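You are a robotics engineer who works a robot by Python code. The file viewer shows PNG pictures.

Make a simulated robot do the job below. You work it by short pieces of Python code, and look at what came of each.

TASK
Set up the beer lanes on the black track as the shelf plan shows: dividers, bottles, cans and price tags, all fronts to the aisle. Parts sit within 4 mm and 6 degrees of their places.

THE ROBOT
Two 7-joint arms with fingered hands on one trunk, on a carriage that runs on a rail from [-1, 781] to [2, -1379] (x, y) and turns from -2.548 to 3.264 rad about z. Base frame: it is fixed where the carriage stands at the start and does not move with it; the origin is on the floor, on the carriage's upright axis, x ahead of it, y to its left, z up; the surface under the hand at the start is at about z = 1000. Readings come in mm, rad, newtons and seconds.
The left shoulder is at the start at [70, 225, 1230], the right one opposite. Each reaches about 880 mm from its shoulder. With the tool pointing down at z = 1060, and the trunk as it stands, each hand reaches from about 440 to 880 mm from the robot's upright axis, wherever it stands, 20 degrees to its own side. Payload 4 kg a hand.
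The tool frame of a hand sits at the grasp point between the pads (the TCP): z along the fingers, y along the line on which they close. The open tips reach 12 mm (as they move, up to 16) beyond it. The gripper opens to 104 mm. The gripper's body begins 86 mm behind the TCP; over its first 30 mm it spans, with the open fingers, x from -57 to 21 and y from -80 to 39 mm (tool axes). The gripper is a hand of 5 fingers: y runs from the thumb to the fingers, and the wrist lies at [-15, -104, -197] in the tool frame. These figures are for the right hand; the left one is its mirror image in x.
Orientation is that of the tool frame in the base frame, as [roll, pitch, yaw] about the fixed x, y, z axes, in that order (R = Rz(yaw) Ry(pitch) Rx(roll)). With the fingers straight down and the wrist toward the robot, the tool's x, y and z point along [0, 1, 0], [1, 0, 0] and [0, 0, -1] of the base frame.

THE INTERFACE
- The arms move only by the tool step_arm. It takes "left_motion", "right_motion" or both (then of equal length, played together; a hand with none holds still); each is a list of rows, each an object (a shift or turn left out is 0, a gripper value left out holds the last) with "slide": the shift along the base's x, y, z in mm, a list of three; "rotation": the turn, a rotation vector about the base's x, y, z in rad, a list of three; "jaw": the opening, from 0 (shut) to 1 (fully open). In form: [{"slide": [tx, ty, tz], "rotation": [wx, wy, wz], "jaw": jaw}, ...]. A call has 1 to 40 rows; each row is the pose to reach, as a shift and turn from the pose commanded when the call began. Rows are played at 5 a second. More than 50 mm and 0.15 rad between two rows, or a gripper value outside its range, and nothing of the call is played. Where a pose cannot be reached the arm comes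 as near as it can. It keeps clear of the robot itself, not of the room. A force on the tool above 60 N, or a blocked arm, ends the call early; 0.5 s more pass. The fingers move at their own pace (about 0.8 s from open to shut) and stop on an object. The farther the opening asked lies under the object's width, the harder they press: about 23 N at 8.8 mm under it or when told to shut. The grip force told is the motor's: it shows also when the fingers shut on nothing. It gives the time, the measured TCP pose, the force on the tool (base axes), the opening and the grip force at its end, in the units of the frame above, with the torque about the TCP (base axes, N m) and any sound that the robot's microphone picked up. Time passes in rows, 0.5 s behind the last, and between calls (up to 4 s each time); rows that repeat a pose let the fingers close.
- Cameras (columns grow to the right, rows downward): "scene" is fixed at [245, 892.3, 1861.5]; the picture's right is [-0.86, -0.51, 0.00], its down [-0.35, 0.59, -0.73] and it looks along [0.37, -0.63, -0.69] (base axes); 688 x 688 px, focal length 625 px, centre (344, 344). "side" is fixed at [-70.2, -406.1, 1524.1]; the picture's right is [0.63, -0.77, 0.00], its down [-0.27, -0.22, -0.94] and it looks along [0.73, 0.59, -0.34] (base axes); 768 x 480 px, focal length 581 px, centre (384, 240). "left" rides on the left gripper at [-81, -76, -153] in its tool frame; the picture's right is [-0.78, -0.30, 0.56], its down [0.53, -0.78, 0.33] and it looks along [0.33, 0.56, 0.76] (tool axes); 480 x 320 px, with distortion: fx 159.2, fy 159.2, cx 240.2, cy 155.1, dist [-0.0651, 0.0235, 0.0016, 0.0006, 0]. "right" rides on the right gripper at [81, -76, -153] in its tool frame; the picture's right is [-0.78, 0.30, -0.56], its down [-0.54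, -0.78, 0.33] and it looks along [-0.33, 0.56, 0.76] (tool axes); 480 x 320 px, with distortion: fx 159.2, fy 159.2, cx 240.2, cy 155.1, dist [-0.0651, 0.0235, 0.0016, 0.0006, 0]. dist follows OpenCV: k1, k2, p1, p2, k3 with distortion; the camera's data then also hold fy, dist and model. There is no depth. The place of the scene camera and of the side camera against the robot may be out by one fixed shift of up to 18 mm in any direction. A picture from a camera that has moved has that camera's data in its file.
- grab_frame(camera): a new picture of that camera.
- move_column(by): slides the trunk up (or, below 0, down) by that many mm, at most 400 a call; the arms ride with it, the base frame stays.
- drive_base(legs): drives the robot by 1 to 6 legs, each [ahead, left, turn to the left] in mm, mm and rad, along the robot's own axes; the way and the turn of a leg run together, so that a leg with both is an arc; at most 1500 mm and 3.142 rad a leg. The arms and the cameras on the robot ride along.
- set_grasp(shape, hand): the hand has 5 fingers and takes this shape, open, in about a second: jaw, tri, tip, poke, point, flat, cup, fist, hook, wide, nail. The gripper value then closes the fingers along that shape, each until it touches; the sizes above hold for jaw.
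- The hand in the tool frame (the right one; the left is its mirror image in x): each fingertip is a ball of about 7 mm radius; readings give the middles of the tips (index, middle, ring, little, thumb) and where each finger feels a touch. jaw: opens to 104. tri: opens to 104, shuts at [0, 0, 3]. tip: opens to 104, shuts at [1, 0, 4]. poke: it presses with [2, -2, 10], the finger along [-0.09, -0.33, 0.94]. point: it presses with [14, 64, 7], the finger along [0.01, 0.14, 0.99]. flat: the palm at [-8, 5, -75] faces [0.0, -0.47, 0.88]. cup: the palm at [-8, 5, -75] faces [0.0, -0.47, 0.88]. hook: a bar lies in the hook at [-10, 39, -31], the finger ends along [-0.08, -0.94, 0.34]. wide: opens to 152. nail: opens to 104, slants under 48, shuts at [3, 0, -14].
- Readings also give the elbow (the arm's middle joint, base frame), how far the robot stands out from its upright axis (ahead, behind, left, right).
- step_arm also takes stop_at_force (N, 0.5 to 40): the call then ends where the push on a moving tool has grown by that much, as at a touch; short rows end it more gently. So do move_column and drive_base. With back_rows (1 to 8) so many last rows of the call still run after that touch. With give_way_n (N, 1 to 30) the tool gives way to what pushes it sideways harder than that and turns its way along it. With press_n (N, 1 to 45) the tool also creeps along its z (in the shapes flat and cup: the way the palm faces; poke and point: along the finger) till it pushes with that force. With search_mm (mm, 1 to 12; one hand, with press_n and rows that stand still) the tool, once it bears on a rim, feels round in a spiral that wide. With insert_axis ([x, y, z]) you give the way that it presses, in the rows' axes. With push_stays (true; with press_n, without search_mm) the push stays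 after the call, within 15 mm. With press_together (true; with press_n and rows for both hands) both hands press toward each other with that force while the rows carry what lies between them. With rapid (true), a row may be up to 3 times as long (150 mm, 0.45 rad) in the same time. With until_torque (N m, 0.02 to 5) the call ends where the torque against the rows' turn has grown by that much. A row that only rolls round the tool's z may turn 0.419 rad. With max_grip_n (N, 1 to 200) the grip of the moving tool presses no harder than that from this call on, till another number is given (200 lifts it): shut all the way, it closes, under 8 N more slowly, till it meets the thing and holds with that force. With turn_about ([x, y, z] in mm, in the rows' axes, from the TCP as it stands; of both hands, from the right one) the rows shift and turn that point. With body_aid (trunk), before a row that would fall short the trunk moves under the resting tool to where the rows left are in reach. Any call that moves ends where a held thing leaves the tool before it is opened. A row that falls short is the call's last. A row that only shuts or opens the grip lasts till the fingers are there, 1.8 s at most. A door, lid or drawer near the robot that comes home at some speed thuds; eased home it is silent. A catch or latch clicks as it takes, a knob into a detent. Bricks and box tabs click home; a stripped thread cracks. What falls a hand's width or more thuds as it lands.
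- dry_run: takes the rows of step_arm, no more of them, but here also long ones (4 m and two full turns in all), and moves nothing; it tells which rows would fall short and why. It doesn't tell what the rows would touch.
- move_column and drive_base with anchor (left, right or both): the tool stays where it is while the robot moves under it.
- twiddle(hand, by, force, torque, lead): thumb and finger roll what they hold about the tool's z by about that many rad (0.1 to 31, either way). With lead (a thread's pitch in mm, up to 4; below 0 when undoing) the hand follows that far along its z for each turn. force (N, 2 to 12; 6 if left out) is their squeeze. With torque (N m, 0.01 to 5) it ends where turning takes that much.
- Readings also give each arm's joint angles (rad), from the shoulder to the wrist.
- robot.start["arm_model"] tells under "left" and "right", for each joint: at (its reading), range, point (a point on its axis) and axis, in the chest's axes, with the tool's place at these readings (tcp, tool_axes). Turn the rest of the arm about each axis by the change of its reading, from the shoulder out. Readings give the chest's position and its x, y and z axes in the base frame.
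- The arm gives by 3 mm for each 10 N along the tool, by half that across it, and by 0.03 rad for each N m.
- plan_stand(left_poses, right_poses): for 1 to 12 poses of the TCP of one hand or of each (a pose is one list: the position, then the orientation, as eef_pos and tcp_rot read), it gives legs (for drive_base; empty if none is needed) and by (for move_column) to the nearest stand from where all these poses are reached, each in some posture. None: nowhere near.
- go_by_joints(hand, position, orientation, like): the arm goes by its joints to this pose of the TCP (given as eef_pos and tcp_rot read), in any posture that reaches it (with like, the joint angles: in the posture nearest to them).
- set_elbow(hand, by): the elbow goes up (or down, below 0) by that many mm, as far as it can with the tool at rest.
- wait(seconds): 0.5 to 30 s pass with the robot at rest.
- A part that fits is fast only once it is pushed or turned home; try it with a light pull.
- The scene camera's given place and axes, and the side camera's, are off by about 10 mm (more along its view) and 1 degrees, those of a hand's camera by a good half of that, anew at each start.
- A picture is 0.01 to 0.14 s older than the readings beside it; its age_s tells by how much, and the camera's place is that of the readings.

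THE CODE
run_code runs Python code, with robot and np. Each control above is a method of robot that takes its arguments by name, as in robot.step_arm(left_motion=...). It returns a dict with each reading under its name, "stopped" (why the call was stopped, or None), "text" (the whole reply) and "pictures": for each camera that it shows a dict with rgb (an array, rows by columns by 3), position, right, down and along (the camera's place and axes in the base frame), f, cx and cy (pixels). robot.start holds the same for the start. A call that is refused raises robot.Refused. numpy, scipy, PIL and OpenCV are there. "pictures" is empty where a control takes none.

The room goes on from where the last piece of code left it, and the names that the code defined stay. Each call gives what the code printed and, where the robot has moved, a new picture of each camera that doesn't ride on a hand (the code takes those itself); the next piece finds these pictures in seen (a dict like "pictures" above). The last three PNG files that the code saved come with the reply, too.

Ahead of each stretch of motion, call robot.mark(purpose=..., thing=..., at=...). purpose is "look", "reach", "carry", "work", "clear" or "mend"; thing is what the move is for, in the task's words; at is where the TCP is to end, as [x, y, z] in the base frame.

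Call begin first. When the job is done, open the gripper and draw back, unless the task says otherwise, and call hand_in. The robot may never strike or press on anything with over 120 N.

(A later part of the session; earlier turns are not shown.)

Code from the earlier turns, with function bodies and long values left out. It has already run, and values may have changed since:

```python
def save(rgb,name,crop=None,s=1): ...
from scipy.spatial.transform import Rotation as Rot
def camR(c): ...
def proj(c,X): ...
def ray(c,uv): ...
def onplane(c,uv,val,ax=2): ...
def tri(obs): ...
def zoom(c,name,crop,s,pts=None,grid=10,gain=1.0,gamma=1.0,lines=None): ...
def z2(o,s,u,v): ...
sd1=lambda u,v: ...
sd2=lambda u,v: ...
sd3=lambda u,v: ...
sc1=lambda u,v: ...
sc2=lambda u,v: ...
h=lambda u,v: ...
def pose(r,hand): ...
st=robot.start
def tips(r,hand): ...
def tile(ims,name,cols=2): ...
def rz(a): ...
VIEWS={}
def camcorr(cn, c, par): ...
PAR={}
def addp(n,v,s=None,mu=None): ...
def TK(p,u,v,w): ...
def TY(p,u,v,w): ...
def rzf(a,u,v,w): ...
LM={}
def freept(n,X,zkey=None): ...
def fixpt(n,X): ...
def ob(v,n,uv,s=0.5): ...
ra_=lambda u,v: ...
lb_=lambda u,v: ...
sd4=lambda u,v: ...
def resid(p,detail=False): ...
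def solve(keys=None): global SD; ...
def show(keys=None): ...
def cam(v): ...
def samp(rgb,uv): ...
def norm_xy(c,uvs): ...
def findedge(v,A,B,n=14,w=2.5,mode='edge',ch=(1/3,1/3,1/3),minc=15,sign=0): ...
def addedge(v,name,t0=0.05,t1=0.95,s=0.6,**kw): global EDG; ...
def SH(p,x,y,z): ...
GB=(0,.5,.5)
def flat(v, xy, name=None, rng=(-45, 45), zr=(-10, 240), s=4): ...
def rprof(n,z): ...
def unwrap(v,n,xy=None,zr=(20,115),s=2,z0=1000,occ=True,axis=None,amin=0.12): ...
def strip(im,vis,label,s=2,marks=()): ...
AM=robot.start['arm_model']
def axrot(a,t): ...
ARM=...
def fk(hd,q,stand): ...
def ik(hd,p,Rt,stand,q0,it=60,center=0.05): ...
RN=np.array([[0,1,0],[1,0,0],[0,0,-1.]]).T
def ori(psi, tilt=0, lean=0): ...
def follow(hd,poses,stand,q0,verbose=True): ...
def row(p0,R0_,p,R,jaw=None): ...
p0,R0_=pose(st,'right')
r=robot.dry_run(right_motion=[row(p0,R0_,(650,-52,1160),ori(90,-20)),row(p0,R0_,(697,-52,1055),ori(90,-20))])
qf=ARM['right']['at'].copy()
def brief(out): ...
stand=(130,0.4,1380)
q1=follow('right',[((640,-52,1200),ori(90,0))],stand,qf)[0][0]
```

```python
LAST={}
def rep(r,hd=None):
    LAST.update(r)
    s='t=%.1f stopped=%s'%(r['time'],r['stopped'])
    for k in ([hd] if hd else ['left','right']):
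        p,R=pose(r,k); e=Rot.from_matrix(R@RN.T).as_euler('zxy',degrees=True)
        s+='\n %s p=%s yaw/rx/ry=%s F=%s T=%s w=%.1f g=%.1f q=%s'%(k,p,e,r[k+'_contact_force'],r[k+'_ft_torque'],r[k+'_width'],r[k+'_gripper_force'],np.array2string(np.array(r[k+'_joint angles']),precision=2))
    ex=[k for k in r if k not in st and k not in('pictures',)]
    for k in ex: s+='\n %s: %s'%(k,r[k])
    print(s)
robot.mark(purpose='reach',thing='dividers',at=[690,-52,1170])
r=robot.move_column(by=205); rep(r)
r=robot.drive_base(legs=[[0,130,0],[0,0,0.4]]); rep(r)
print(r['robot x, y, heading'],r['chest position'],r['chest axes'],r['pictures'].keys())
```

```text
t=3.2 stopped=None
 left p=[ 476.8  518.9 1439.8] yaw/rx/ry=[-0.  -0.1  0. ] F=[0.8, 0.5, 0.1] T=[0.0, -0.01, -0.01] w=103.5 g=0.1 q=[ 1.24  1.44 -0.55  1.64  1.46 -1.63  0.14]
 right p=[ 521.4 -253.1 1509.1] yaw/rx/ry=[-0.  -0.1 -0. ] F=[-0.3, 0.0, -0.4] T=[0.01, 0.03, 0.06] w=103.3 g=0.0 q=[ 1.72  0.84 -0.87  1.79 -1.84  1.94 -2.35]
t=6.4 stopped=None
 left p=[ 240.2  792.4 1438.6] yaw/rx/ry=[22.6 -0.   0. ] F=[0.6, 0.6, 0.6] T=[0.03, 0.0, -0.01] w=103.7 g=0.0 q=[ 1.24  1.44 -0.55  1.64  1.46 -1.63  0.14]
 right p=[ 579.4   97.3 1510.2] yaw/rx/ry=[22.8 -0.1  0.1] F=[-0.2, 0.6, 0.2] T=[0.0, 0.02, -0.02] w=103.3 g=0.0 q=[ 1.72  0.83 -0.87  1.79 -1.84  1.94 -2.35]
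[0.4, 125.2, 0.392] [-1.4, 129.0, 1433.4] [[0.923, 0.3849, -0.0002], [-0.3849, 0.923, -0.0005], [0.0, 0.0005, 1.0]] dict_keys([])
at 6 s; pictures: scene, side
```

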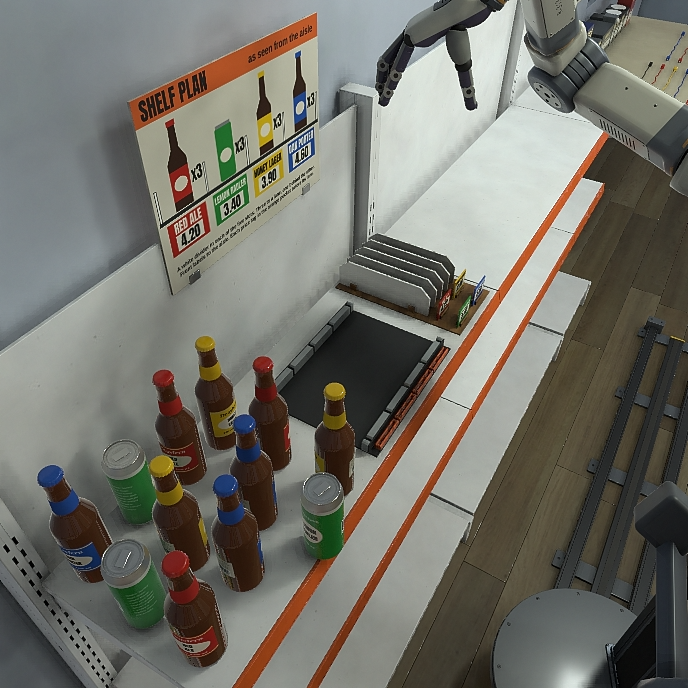

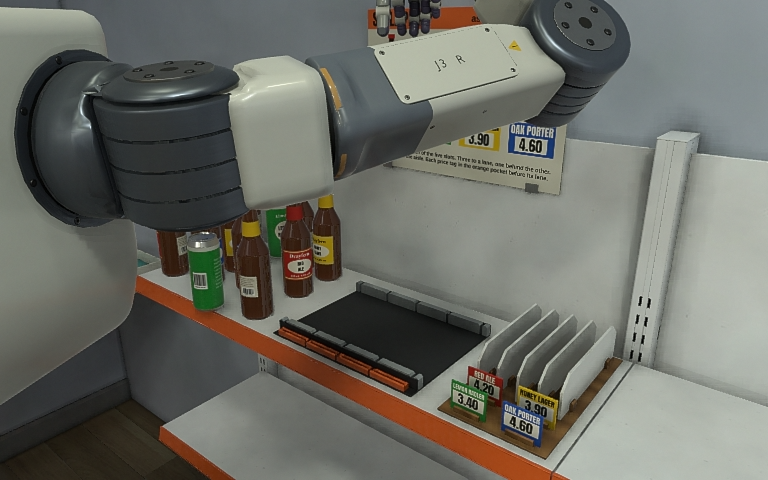

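```python
def snap(tag,cams=('scene','side','right')):
    for c in cams:
        VIEWS[c+tag]=(c,robot.grab_frame(camera=c)['pictures'][c])
        if c in('left','right'):
            for a in 'xyz': addp(c+tag+'_d'+a,0,0.5)
snap('1',('scene','side','right','left'))
RD={'1':dict(LAST)}
def lmk(v,pref): return proj(cam(v),np.array([LM[n](PAR) for n in LM if n.startswith(pref)]))
pf=('mat','sbB','stF','tray','dT','cap')
zoom(cam('right1'),'a.png',(0,0,480,320),3.2,lmk('right1',pf),gamma=.7,grid=20)
zoom(cam('scene1'),'b.png',(345,325,465,465),9,lmk('scene1',pf),gamma=.6)
T1=tips(LAST,'right')
tile([zoom(cam('scene1'),None,(365,60,490,120),10,proj(cam('scene1'),T1),gamma=.7),zoom(cam('side1'),None,(360,0,460,50),10,proj(cam('side1'),T1),gamma=.7)],'c.png',1)
```

```text
at 6 s; pictures: a.png, b.png, c.png
```

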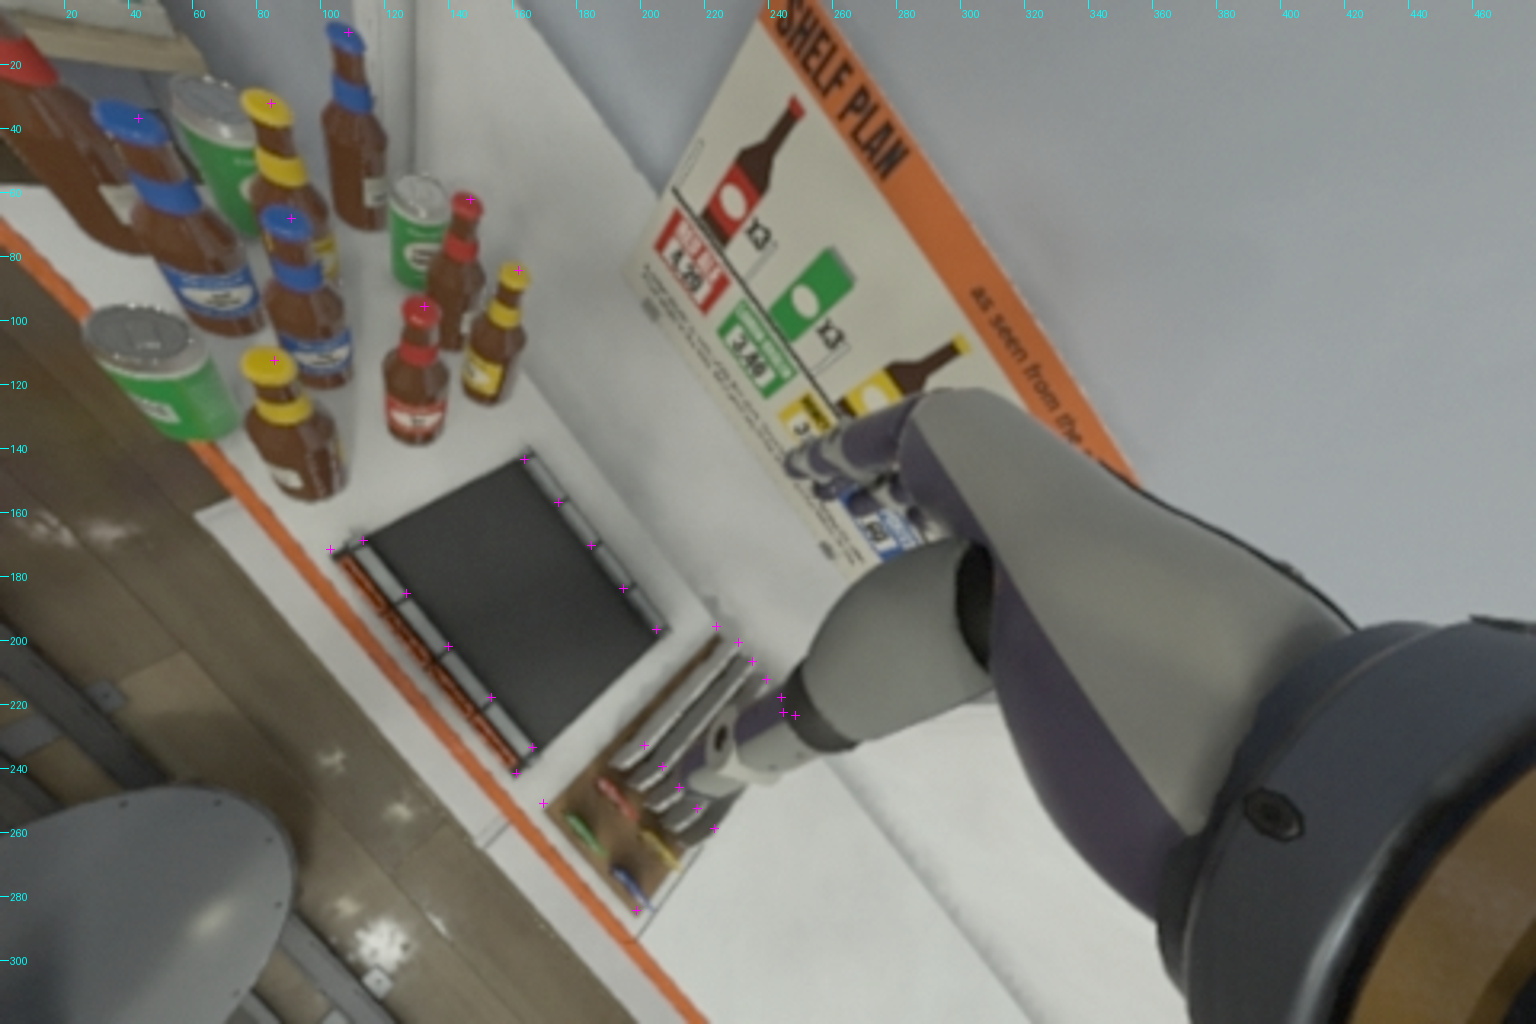

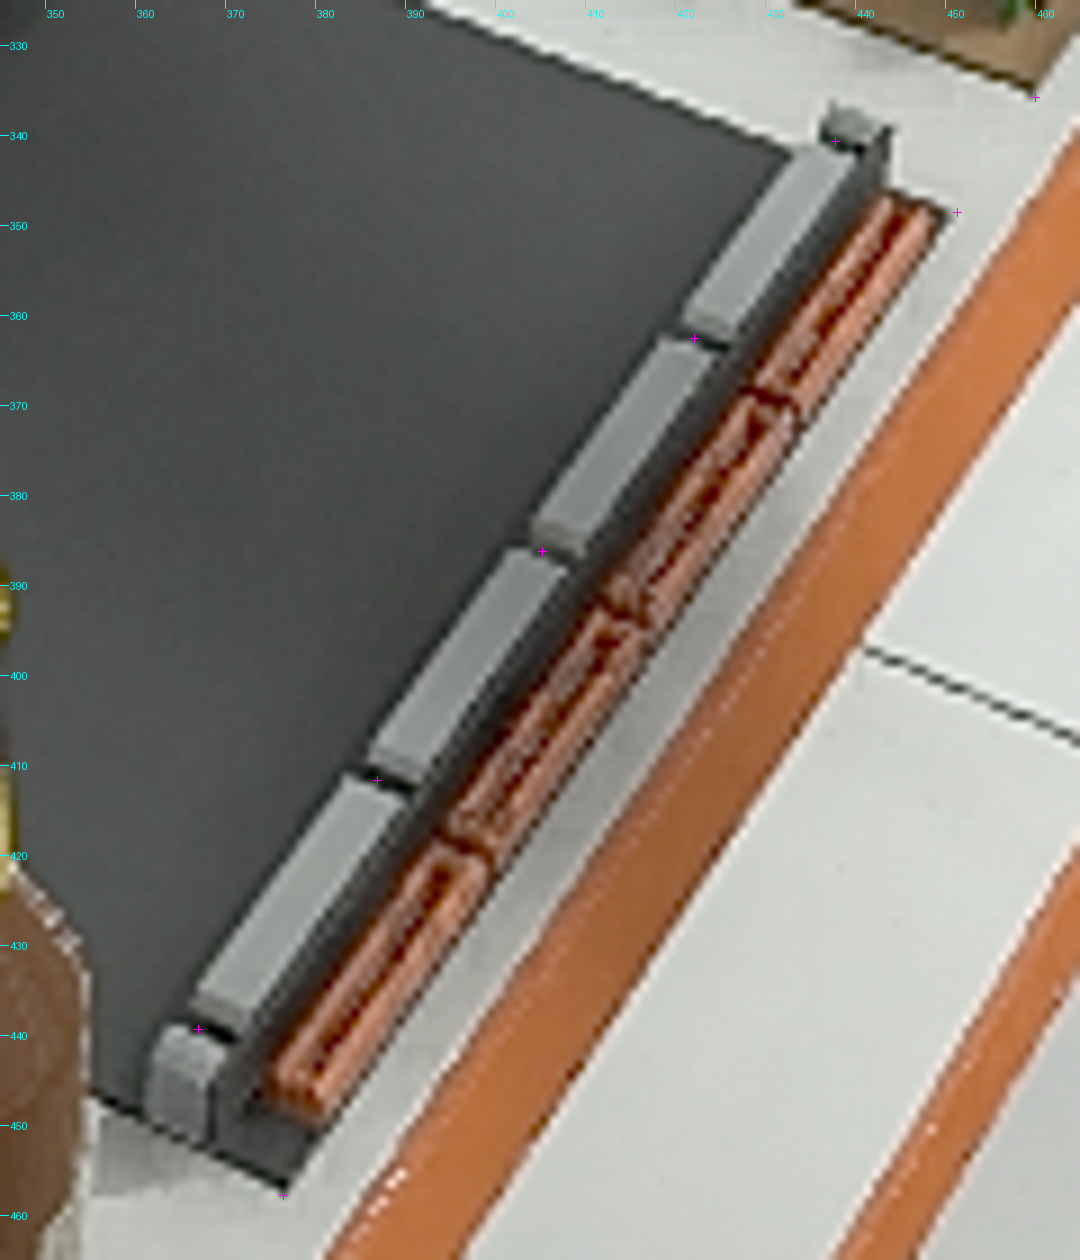

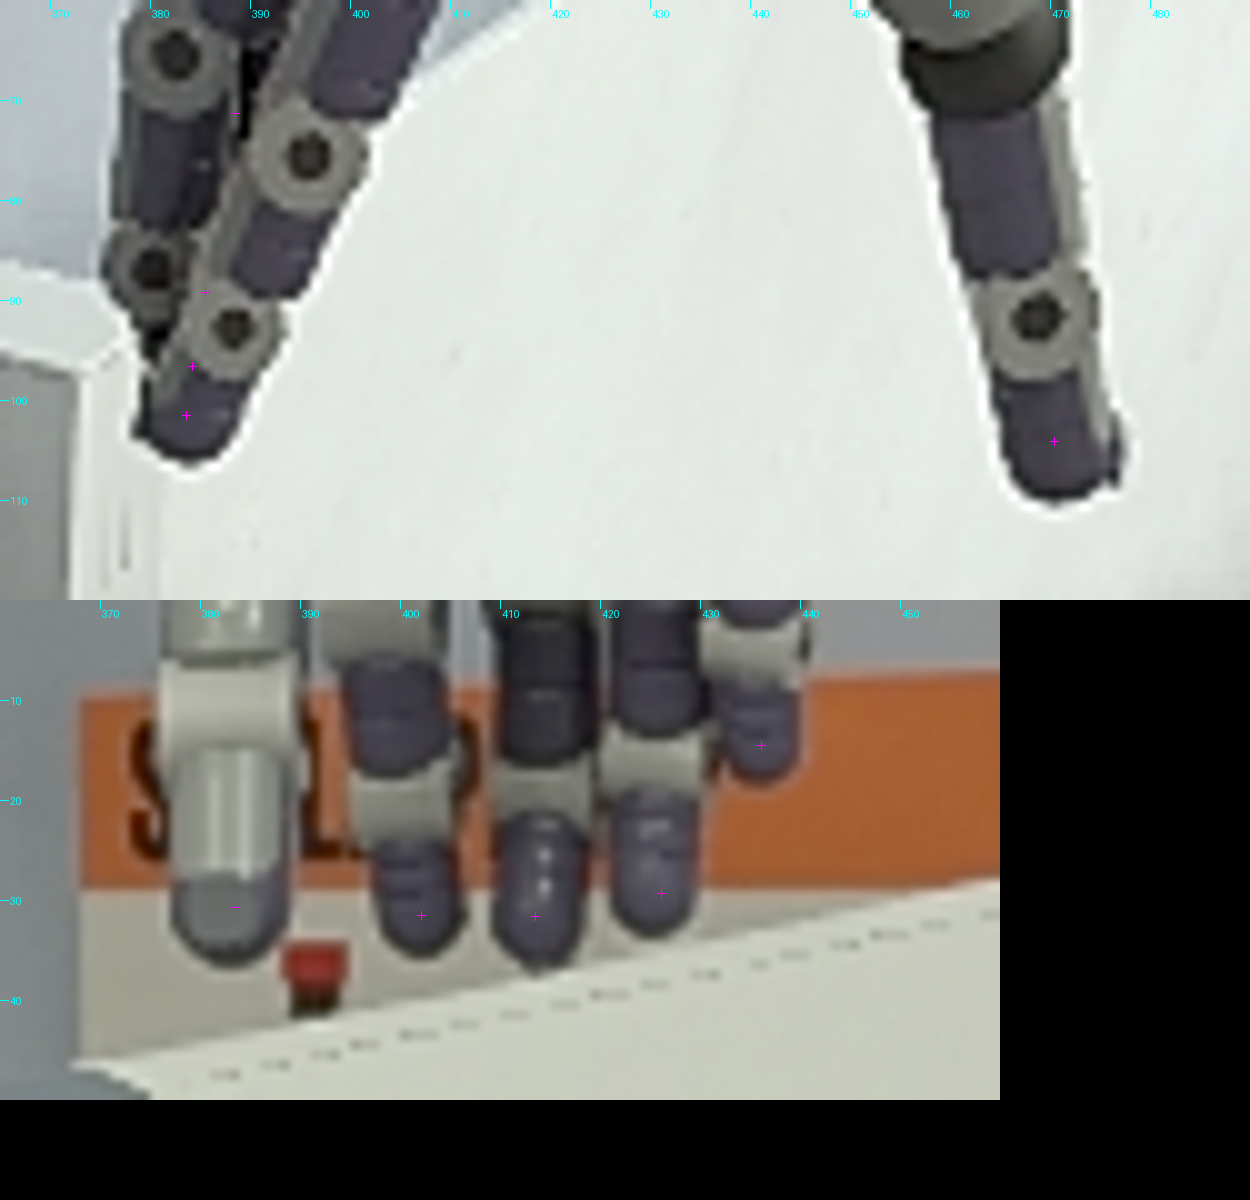

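```python
for i in range(5): fixpt('R1tip%d'%i,T1[i])
ob('scene1','R1tip0',(383.9,101.3),.6);ob('scene1','R1tip4',(470.5,104.5),.6)
for i,q in [(0,(402,31.3)),(1,(413.8,32.3)),(2,(425.3,29.3)),(3,(435.9,14.3)),(4,(383,31))]: ob('side1','R1tip%d'%i,q,.6)
sc3=lambda u,v:z2((345,325),9,u,v); h32=lambda u,v:z2((0,0),3.2,u,v)
ob('scene1','matFL',sc3(286,1190));ob('scene1','matFR',sc3(952,212))
for i,q in enumerate([(208,1030),(385,778),(548,553),(698,342),(840,145)]): ob('scene1','stF%d'%i,sc3(*q),.7)
for n,q in dict(Y1=(268,364),R1=(421,310),Y2=(513,274),R2=(466,204),B1=(286,221),B2=(130,120),Y3=(266,105),B3=(345,36)).items(): ob('right1','cap'+n,h32(*q),.8)
ob('right1','matFL',h32(329,556),.7);ob('right1','matFR',h32(517,778),.7);ob('right1','trayFL',h32(543,809),.7);ob('right1','trayFR',h32(637,916),.7)
solve()
addedge('right1','front',0.02,0.68,n=24,ch=GB);addedge('right1','matL',.1,1);addedge('right1','matR',0,1);addedge('right1','trayF');addedge('right1','trayL',0.05,.8);addedge('right1','sgT',0.15,.9,ch=(1,0,-1))
addedge('scene1','front',0.0,0.62,n=24,ch=GB);addedge('scene1','matR',0.1,.9)
solve();show([k for k in PAR if not k.startswith('cap') and '_d' not in k])
stand=(128,0.394,1434)
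qr=np.array([1.1,1.3,-1.05,1.5,-1.2,1.3,2.0])
q1=follow('right',[((650,-52,1190),ori(90,0))],stand,qr)[0][0]
q0=np.array(LAST['right_joint angles'])
for t in np.linspace(0,1,9):
    q=q0*(1-t)+q1*t; p,R,pts,_=fk('right',q,stand); print(p.round(),(p+R@[81,-76,-153]).round(),pts[5].round())
Rr=ori(90)
out=follow('right',[((697,-52,1055),Rr),((697,-180,1055),Rr),((637,305,1130),Rr),((637,305,1055),Rr),((637,23,1055),Rr)],stand,q1)
```

```text
cost 83.74661495648272 n 791
cost 99.10328619553609 n 923
scene_t0=3.5(1.6), scene_w0=7.7(1.1), scene_t1=-2.9(1.4), scene_w1=-6.4(1.5), scene_t2=9.2(1.4), scene_w2=9.3(1.5), side_t0=2.0(1.6), side_w0=1.8(1.4), side_t1=13.5(1.3), side_w1=-2.7(1.8), side_t2=-4.4(0.9), side_w2=-4.1(1.1), left_t0=1.9(1.4), left_w0=-1.1(3.4), left_t1=-6.7(1.5), left_w1=3.4(3.2), left_t2=-2.2(1.2), left_w2=0.4(2.4), right_t0=-1.2(1.0), right_w0=-5.1(2.1), right_t1=3.3(0.9), right_w1=0.9(2.4), right_t2=4.6(0.8), right_w2=12.0(1.5), tx=637.3(3.3), ty=163.8(0.6), ta=0.4(2.0), z0=1002.9(0.7), uf=-127.1(3.2), hw=152.6(0.3), pitch=70.3(0.2), ri=95.6(3.2), ro=109.0(9.5), hr=20.6(0.6), rx=658.2(1.0), ry=-116.1(0.6), ra=1.2(2.1), rl=147.8(0.6), rw=82.1(0.3), zr=1001.3(0.8), dx=39.6(0.7), dtl=84.4(0.4), dl=106.3(0.7), dh=67.8(0.5), dp=31.9(0.1), dy=0.1(0.3), dsh=47.7(0.6), zc=1226.6(0.7), ex=497.9(0.7), ez=1000.2(0.9), ea=0.8(1.6), ez2=965.0(20.0), ex2=495.0(20.0), sgx=848.2(0.9), sgy=163.9(0.8), sgw=209.8(0.6), sgz0=1244.2(0.9), sgz1=1545.3(0.5)
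[ 650.  -52. 1190.] err 0 0.00 [ 1.09  1.25 -1.07  1.42 -1.15  1.28  2.02] elbow [ 379. -301. 1385.] wrist [ 665. -156. 1387.]
[ 579.   96. 1510.] [ 478.  141. 1663.] [ 489.   42. 1707.]
[ 596.  112. 1477.] [ 559.  134. 1661.] [ 530.   30. 1674.]
[ 621.  117. 1447.] [ 640.   94. 1634.] [ 566.   14. 1637.]
[ 651.  109. 1413.] [ 699.   29. 1578.] [ 597.   -6. 1597.]
[ 678.   84. 1371.] [ 718.  -44. 1503.] [ 623.  -29. 1555.]
[ 693.   49. 1321.] [ 694. -106. 1429.] [ 643.  -56. 1512.]
[ 690.    9. 1269.] [ 643. -140. 1375.] [ 656.  -86. 1469.]
[ 673.  -26. 1224.] [ 592. -144. 1348.] [ 664. -120. 1427.]
[ 650.  -52. 1190.] [ 569. -128. 1343.] [ 665. -156. 1387.]
[ 697.  -52. 1055.] err 0 0.00 [ 0.98  1.   -1.15  1.   -1.12  1.17  1.71] elbow [ 414. -244. 1331.] wrist [ 712. -156. 1252.]
[ 697. -180. 1055.] err 0 0.00 [ 0.97  1.06 -1.13  0.7  -1.02  1.37  1.39] elbow [ 404. -260. 1340.] wrist [ 712. -284. 1252.]
[ 637.  305. 1130.] err 0 0.00 [ 1.3   0.49 -1.41  1.18 -1.44  0.95  2.51] elbow [ 481.  -70. 1353.] wrist [ 652.  201. 1327.]
[ 637.  305. 1055.] err 0 0.00 [ 1.19  0.44 -1.43  1.06 -1.43  0.86  2.39] elbow [ 471.  -56. 1318.] wrist [ 652.  201. 1252.]
[ 637.   23. 1055.] err 0 0.00 [ 1.02  1.08 -1.32  1.39 -1.17  0.94  1.99] elbow [ 404. -263. 1345.] wrist [ 652.  -81. 1252.]
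at 6 s; pictures: none, as the robot has not moved
```

```python
robot.mark(purpose='reach',thing='first divider',at=[698,-52,1056])
r=robot.set_grasp(shape='tri',hand='right'); print(r['right_fingertips'])
def eul(R): return [float(x) for x in Rot.from_matrix(R).as_euler('xyz')]
q1=follow('right',[((680,-52,1170),ori(90,0))],stand,q1)[0][0]
r=robot.go_by_joints(hand='right',position=[680,-52,1170],orientation=eul(ori(90)),like=[float(x) for x in q1]); rep(r,'right')
print(r['right_fingertips'],r['right_elbow'],r['chest position'])
snap('2'); RD['2']=dict(LAST)
zoom(cam('right2'),'a.png',(0,0,480,320),3.2,lmk('right2',pf),gamma=.7,grid=20)
```

```text
[[8.5, 58.8, 2.8], [-9.8, 59.8, 4.5], [-25.7, -8.0, -51.5], [-37.6, -9.1, -56.1], [-0.2, -59.2, 1.5]]
[ 680.  -52. 1170.] err 0 0.00 [ 1.11  1.15 -1.1   1.26 -1.16  1.3   1.94] elbow [ 399. -279. 1374.] wrist [ 695. -156. 1367.]
t=12.7 stopped=None
 right p=[ 679.8  -51.4 1169.8] yaw/rx/ry=[89.9 -0.   0.1] F=[-0.1, -0.5, -0.4] T=[0.0, -0.01, -0.01] w=102.5 g=0.0 q=[ 1.09  1.15 -1.07  1.26 -1.17  1.3   1.94]
[[8.5, 58.8, 2.8], [-9.8, 59.8, 4.5], [-25.1, -6.6, -54.5], [-35.9, -8.7, -60.1], [0.4, -59.4, 2.1]] [399.2, -275.5, 1369.4] [-0.3, 126.9, 1433.3]
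at 13 s; pictures: scene, side, a.png
```

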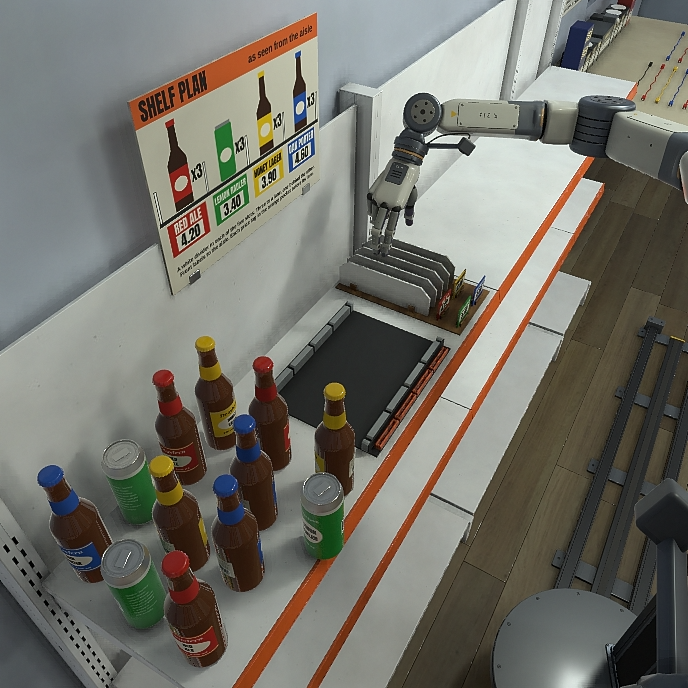

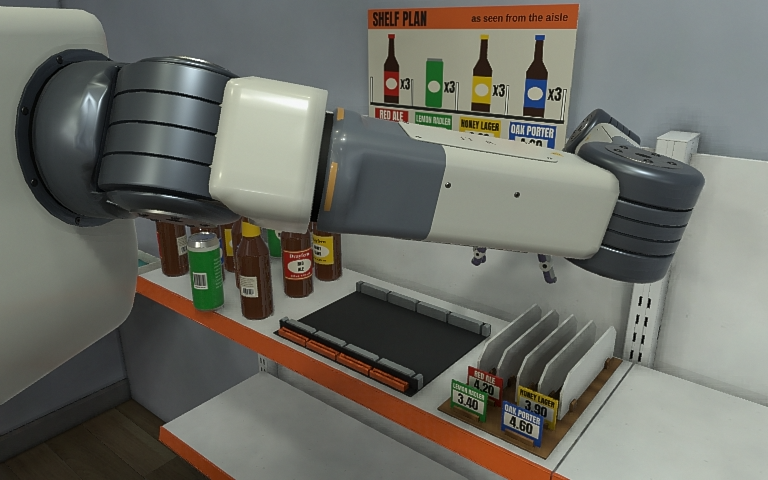

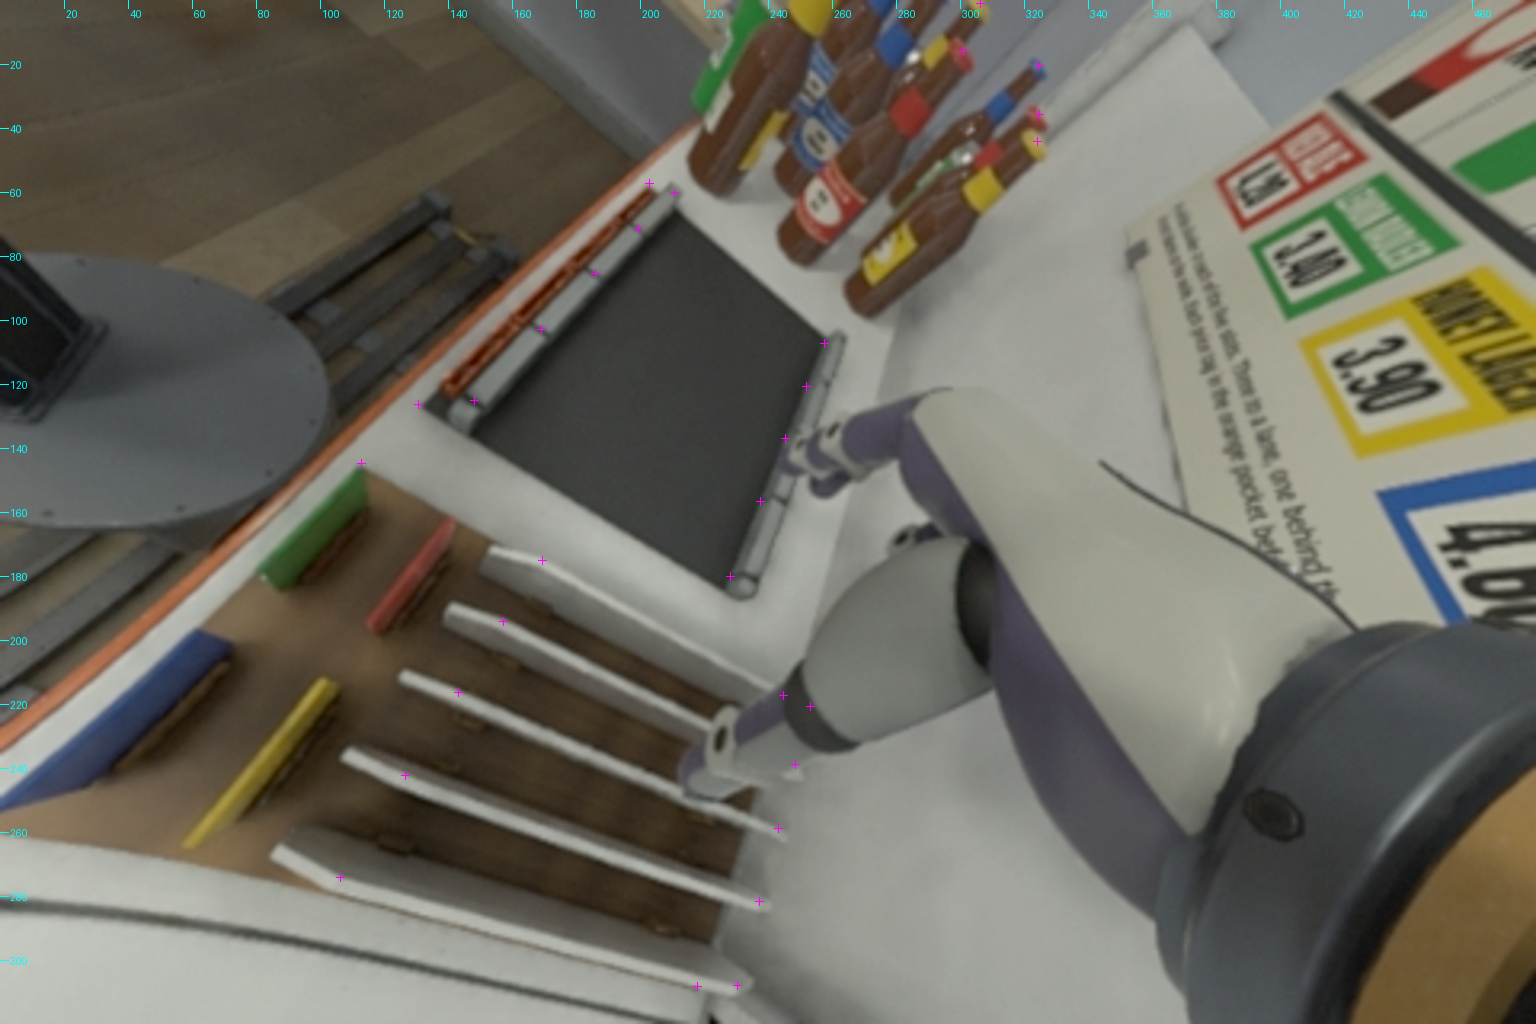

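```python
T2=tips(LAST,'right')
addedge('right2','front',0.02,0.55,n=24,ch=GB,w=2);addedge('right2','matL',.1,.9);addedge('right2','matR',0,1);addedge('right2','trayL',0.05,.2)
for i in range(5): addedge('right2','dT%d'%i,0.05,.55,mode='ridge',s=.6,w=2.5)
ob('right2','matFR',h32(415,406),.7)
for n,q in dict(R1=(960,54),Y2=(1035,144),R2=(1036,117),B3=(1037,69)).items(): ob('right2','cap'+n,h32(*q),.8)
for i,q in [(2,(403,677)),(3,(346,753)),(1,(450,608))]: ob('right2','dSF%d'%i,h32(*q),1)
solve();show([k for k in PAR if not k.startswith('cap') and not k.startswith('left')])
zoom(cam('right2'),'a.png',(110,50,270,210),9,lmk('right2',pf+('dSF',)),gamma=.7,grid=10)
tile([zoom(cam('scene2'),None,(360,170,430,265),10,proj(cam('scene2'),T2),gamma=.7),zoom(cam('side2'),None,(465,235,565,295),8,proj(cam('side2'),T2),gamma=.7)],'b.png',2)
```

```text
no edge right2 dT3
cost 108.95512225054341 n 1061
scene_t0=4.1(1.5), scene_w0=7.1(1.1), scene_t1=-2.2(1.3), scene_w1=-5.2(1.3), scene_t2=8.6(1.3), scene_w2=8.7(1.4), side_t0=1.9(1.5), side_w0=1.6(1.3), side_t1=13.8(1.2), side_w1=-3.0(1.8), side_t2=-4.7(0.9), side_w2=-3.4(0.9), right_t0=-0.9(0.7), right_w0=-6.1(1.5), right_t1=3.1(0.6), right_w1=0.2(1.6), right_t2=4.9(0.5), right_w2=12.0(1.3), tx=638.1(3.2), ty=164.0(0.5), ta=0.6(1.9), z0=1002.5(0.7), uf=-127.4(3.2), hw=152.7(0.3), pitch=70.4(0.2), ri=95.7(3.2), ro=109.0(9.5), hr=20.4(0.6), rx=659.3(0.8), ry=-116.2(0.4), ra=0.9(2.0), rl=148.0(0.6), rw=82.3(0.2), zr=1000.8(0.7), dx=39.5(0.7), dtl=84.6(0.4), dl=106.8(0.7), dh=67.8(0.4), dp=31.8(0.1), dy=-0.1(0.2), dsh=47.9(0.6), zc=1226.1(0.6), ex=498.8(0.5), ez=999.2(0.8), ea=1.3(1.5), ez2=965.0(20.0), ex2=495.0(20.0), sgx=848.8(0.8), sgy=164.1(0.8), sgw=210.0(0.6), sgz0=1244.2(0.9), sgz1=1545.4(0.5), right1_dx=2.4(0.7), right1_dy=0.4(0.5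), right1_dz=-0.3(0.5), right2_dx=-0.2(0.4), right2_dy=0.3(0.5), right2_dz=0.4(0.5)
at 13 s; pictures: a.png, b.png
```

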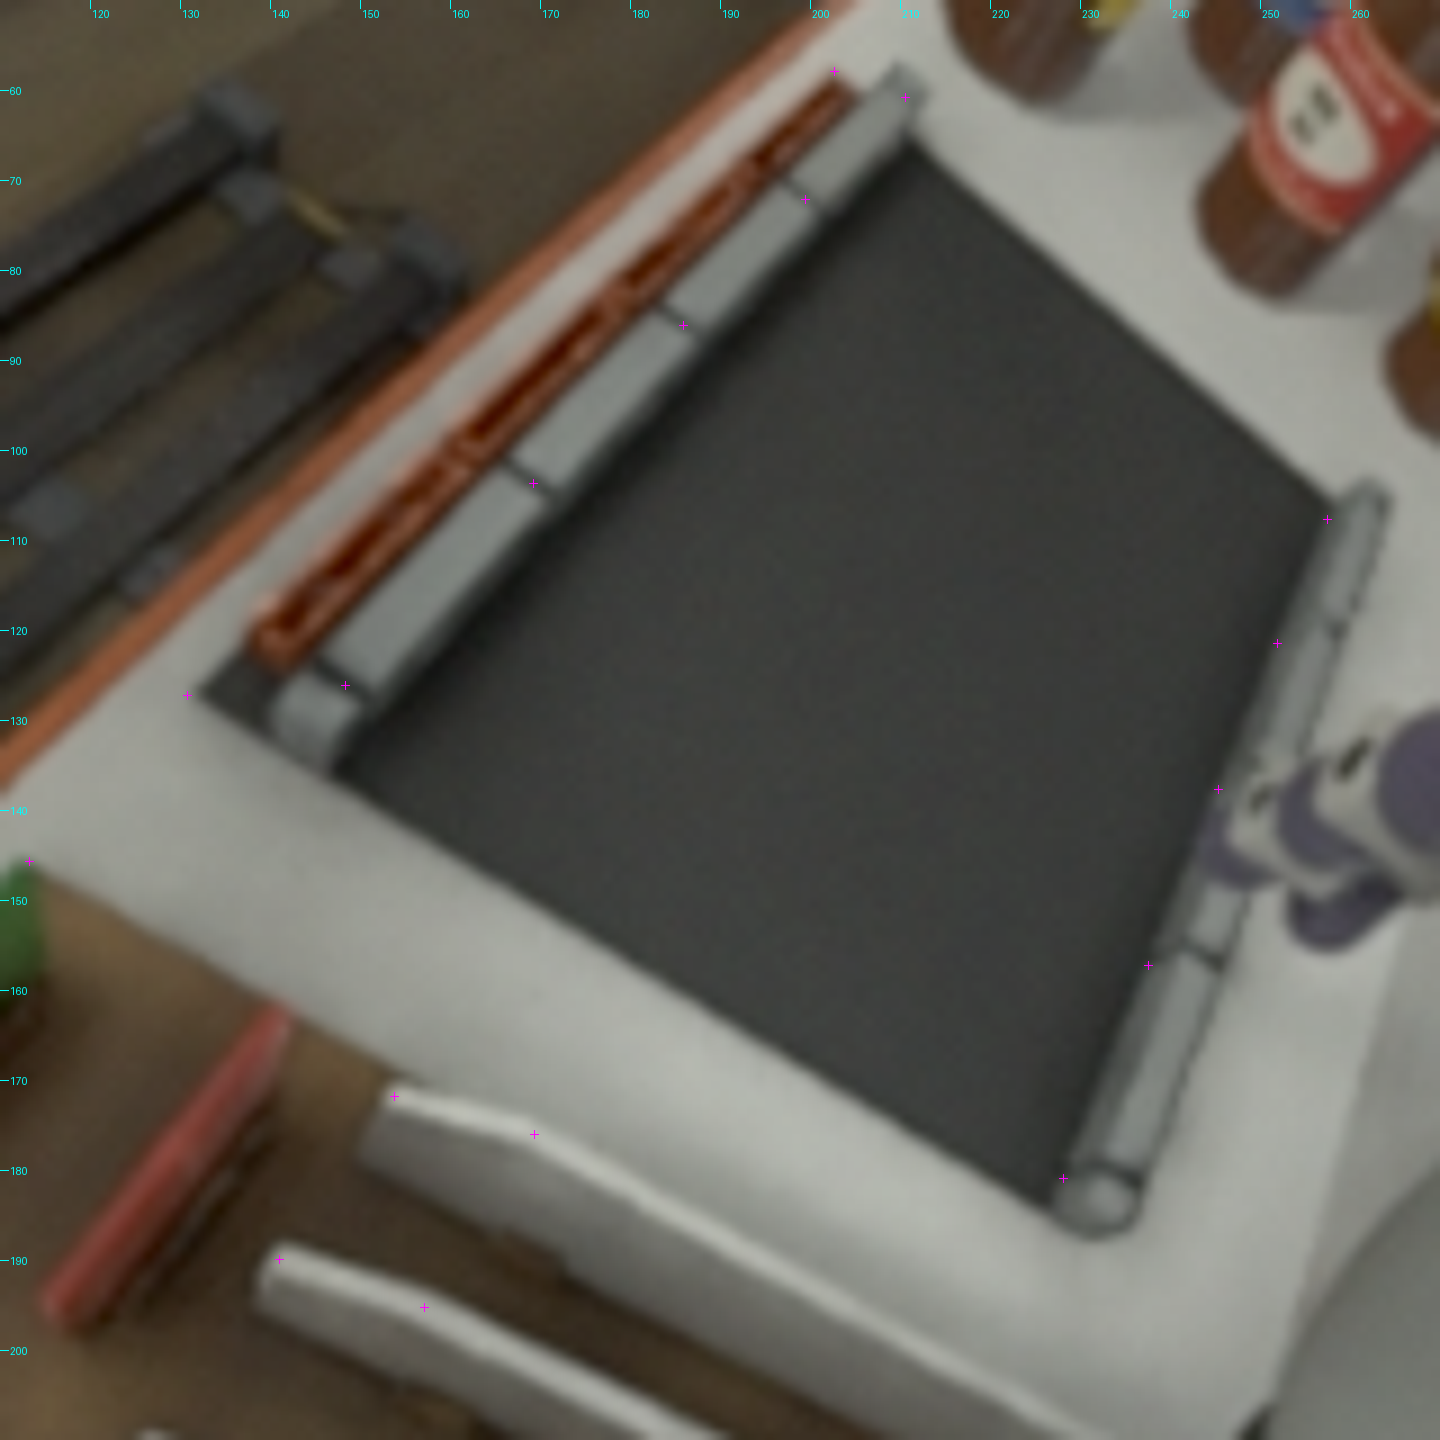

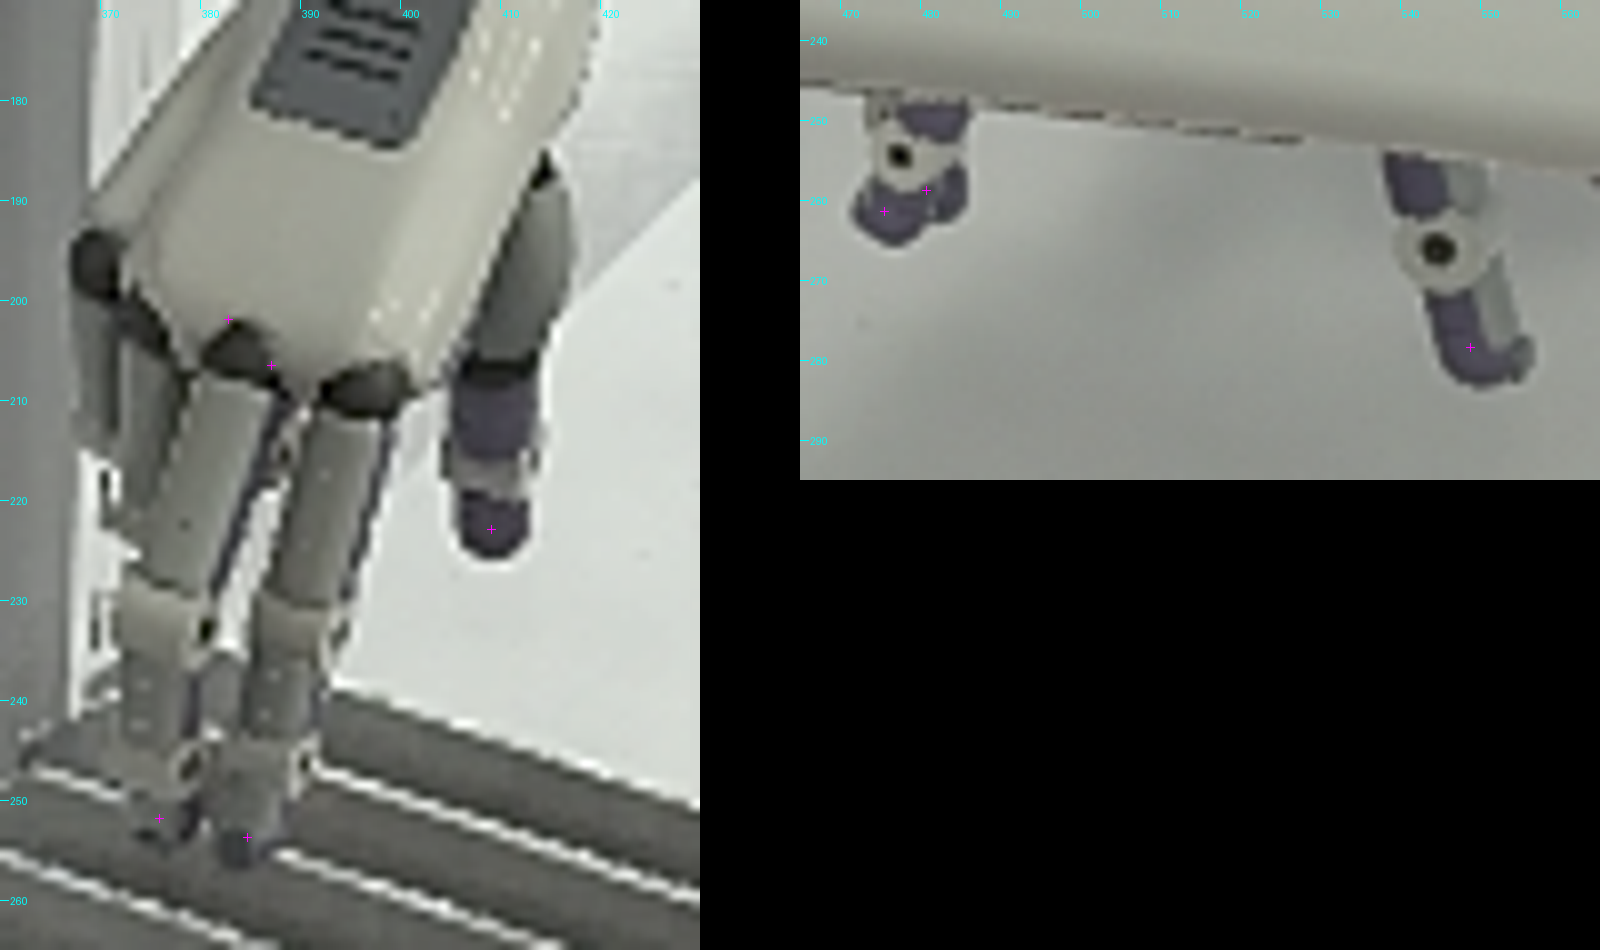

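```python
CMD={'right':(np.array([680.,-52,1170]),ori(90)),'left':pose(LAST,'left')}
def mkrows(hd,wps,vmax=40,wmax=0.13,ease=True,start=None):
    # wps: list of (p, R, jaw); a smooth run through them, corners rounded a little by the sampling
    p0,R0_=start or CMD[hd]; P=[p0];Rs=[R0_];J=[None]
    for w in wps:
        P.append(np.array(w[0],float)); Rs.append(Rs[-1] if w[1] is None else w[1]); J.append(w[2] if len(w)>2 else None)
    cost=[]
    for i in range(1,len(P)):
        vm=wps[i-1][3] if len(wps[i-1])>3 else vmax
        cost.append(max(np.linalg.norm(P[i]-P[i-1])/vm,np.linalg.norm(Rot.from_matrix(Rs[i]@Rs[i-1].T).as_rotvec())/wmax,1e-6))
    cs=np.r_[0,np.cumsum(cost)]; T=cs[-1]
    if ease and T>1.5:
        n=int(np.ceil(T+1.0)); st_=np.ones(n); st_[0]=.55; st_[-1]=.45; ts=np.cumsum(st_)/st_.sum()*T
    else:
        n=max(1,int(np.ceil(T))); ts=np.arange(1,n+1)/n*T
    rows=[]
    for t in ts:
        i=min(max(np.searchsorted(cs,t-1e-9),1),len(P)-1); f=np.clip((t-cs[i-1])/(cs[i]-cs[i-1]),0,1)
        p=P[i-1]+(P[i]-P[i-1])*f; R=Rot.from_rotvec(Rot.from_matrix(Rs[i]@Rs[i-1].T).as_rotvec()*f).as_matrix()@Rs[i-1]
        js=[j for j in J[:i+1] if j is not None]
        rows.append(row(p0,R0_,p,R,js[-1] if js else None))
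    return rows,(P[-1],Rs[-1])
def go(hd,wps,vmax=40,wmax=0.13,hold=0,then=None,quiet=False,dry=False,**kw):
    rows,end=mkrows(hd,wps,vmax,wmax)
    rows+=[dict(rows[-1]) for i in range(hold)]
    if then is not None: rows.append(dict(rows[-1],jaw=float(then)))
    if dry:
        r=robot.dry_run(**{hd+'_motion':rows}); print(len(rows),r['text'][:700]); return r
    r=robot.step_arm(**{hd+'_motion':rows},**kw)
    CMD[hd]=end if r['stopped'] is None and 'press_n' not in kw and 'give_way_n' not in kw else pose(r,hd)
    if quiet: LAST.update(r)
    else: rep(r,hd)
    return r
RD90=ori(90)
r=go('right',[((698.8,-52.7,1088),RD90,0.14)],vmax=25,hold=1)
print(r['right_fingertips']); print(r['text'])
snap('3'); RD['3']=dict(LAST); T3=tips(LAST,'right')
zoom(cam('right3'),'a.png',(0,0,480,320),3.2,np.r_[lmk('right3',pf),proj(cam('right3'),T3)],gamma=.7,grid=20)
tile([zoom(cam('scene3'),None,(330,190,440,300),7,proj(cam('scene3'),T3),gamma=.7),zoom(cam('side3'),None,(465,240,575,350),7,proj(cam('side3'),T3),gamma=.7)],'b.png',2)
```

```text
t=14.4 stopped=None
 right p=[ 699.9  -52.1 1087.7] yaw/rx/ry=[89.9 -0.  -0.1] F=[0.5, 0.3, 0.1] T=[-0.01, -0.01, -0.01] w=18.6 g=5.6 q=[ 1.    1.03 -1.08  1.04 -1.17  1.23  1.77]
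 right joints allow a turn about the tool's z of: [0.698, -0.873]
[[9.2, 10.9, 2.9], [-8.6, 14.8, 2.8], [-25.4, -6.8, -56.1], [-36.0, -8.0, -62.6], [-0.2, -14.2, 1.7]]
time: 14.4
left_eef_pos: [241.3, 790.9, 1440.0]
left_tcp_rot: [-3.141, 0.0, 1.965]
left_contact_force: [-0.1, 0.0, -0.3]
left_ft_torque: [0.0, -0.01, -0.01]
left_width: 103.7
left_gripper_force: 0.1
left_shape: jaw
left_fingertips: [[-5.8, 57.9, 3.6], [11.2, 58.8, 4.7], [27.8, 60.1, 0.3], [42.7, 57.4, -19.5], [0.3, -58.8, 2.0]]
left_joint angles: [1.257, 1.44, -0.569, 1.644, 1.466, -1.623, 0.143]
left_elbow: [-99.1, 691.6, 1433.7]
right_eef_pos: [699.9, -52.1, 1087.7]
right_tcp_rot: [-3.141, 0.001, 3.139]
right_contact_force: [0.5, 0.3, 0.1]
right_ft_torque: [-0.01, -0.01, -0.01]
right_width: 18.6
right_gripper_force: 5.6
right_shape: tri
right_fingertips: [[9.2, 10.9, 2.9], [-8.6, 14.8, 2.8], [-25.4, -6.8, -56.1], [-36.0, -8.0, -62.6], [-0.2, -14.2, 1.7]]
right_joint angles: [1.0, 1.028, -1.084, 1.045, -1.169, 1.232, 1.77]
right_elbow: [410.6, -249.4, 1338.3]
right joints allow a turn about the tool's z of: [0.698, -0.873]
trunk travel left (down, up): [-928.0, 12.0]
robot x, y, heading: [0.4, 125.1, 0.392]
stands out: [643.0, 778.0, 855.0, 1643.0]
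chest position: [-0.3, 126.9, 1433.3]
chest axes: [[0.923, 0.3849, 0.0], [-0.3849, 0.923, -0.0001], [0.0, 0.0, 1.0]]
at 14 s; pictures: scene, side, a.png, b.png
```

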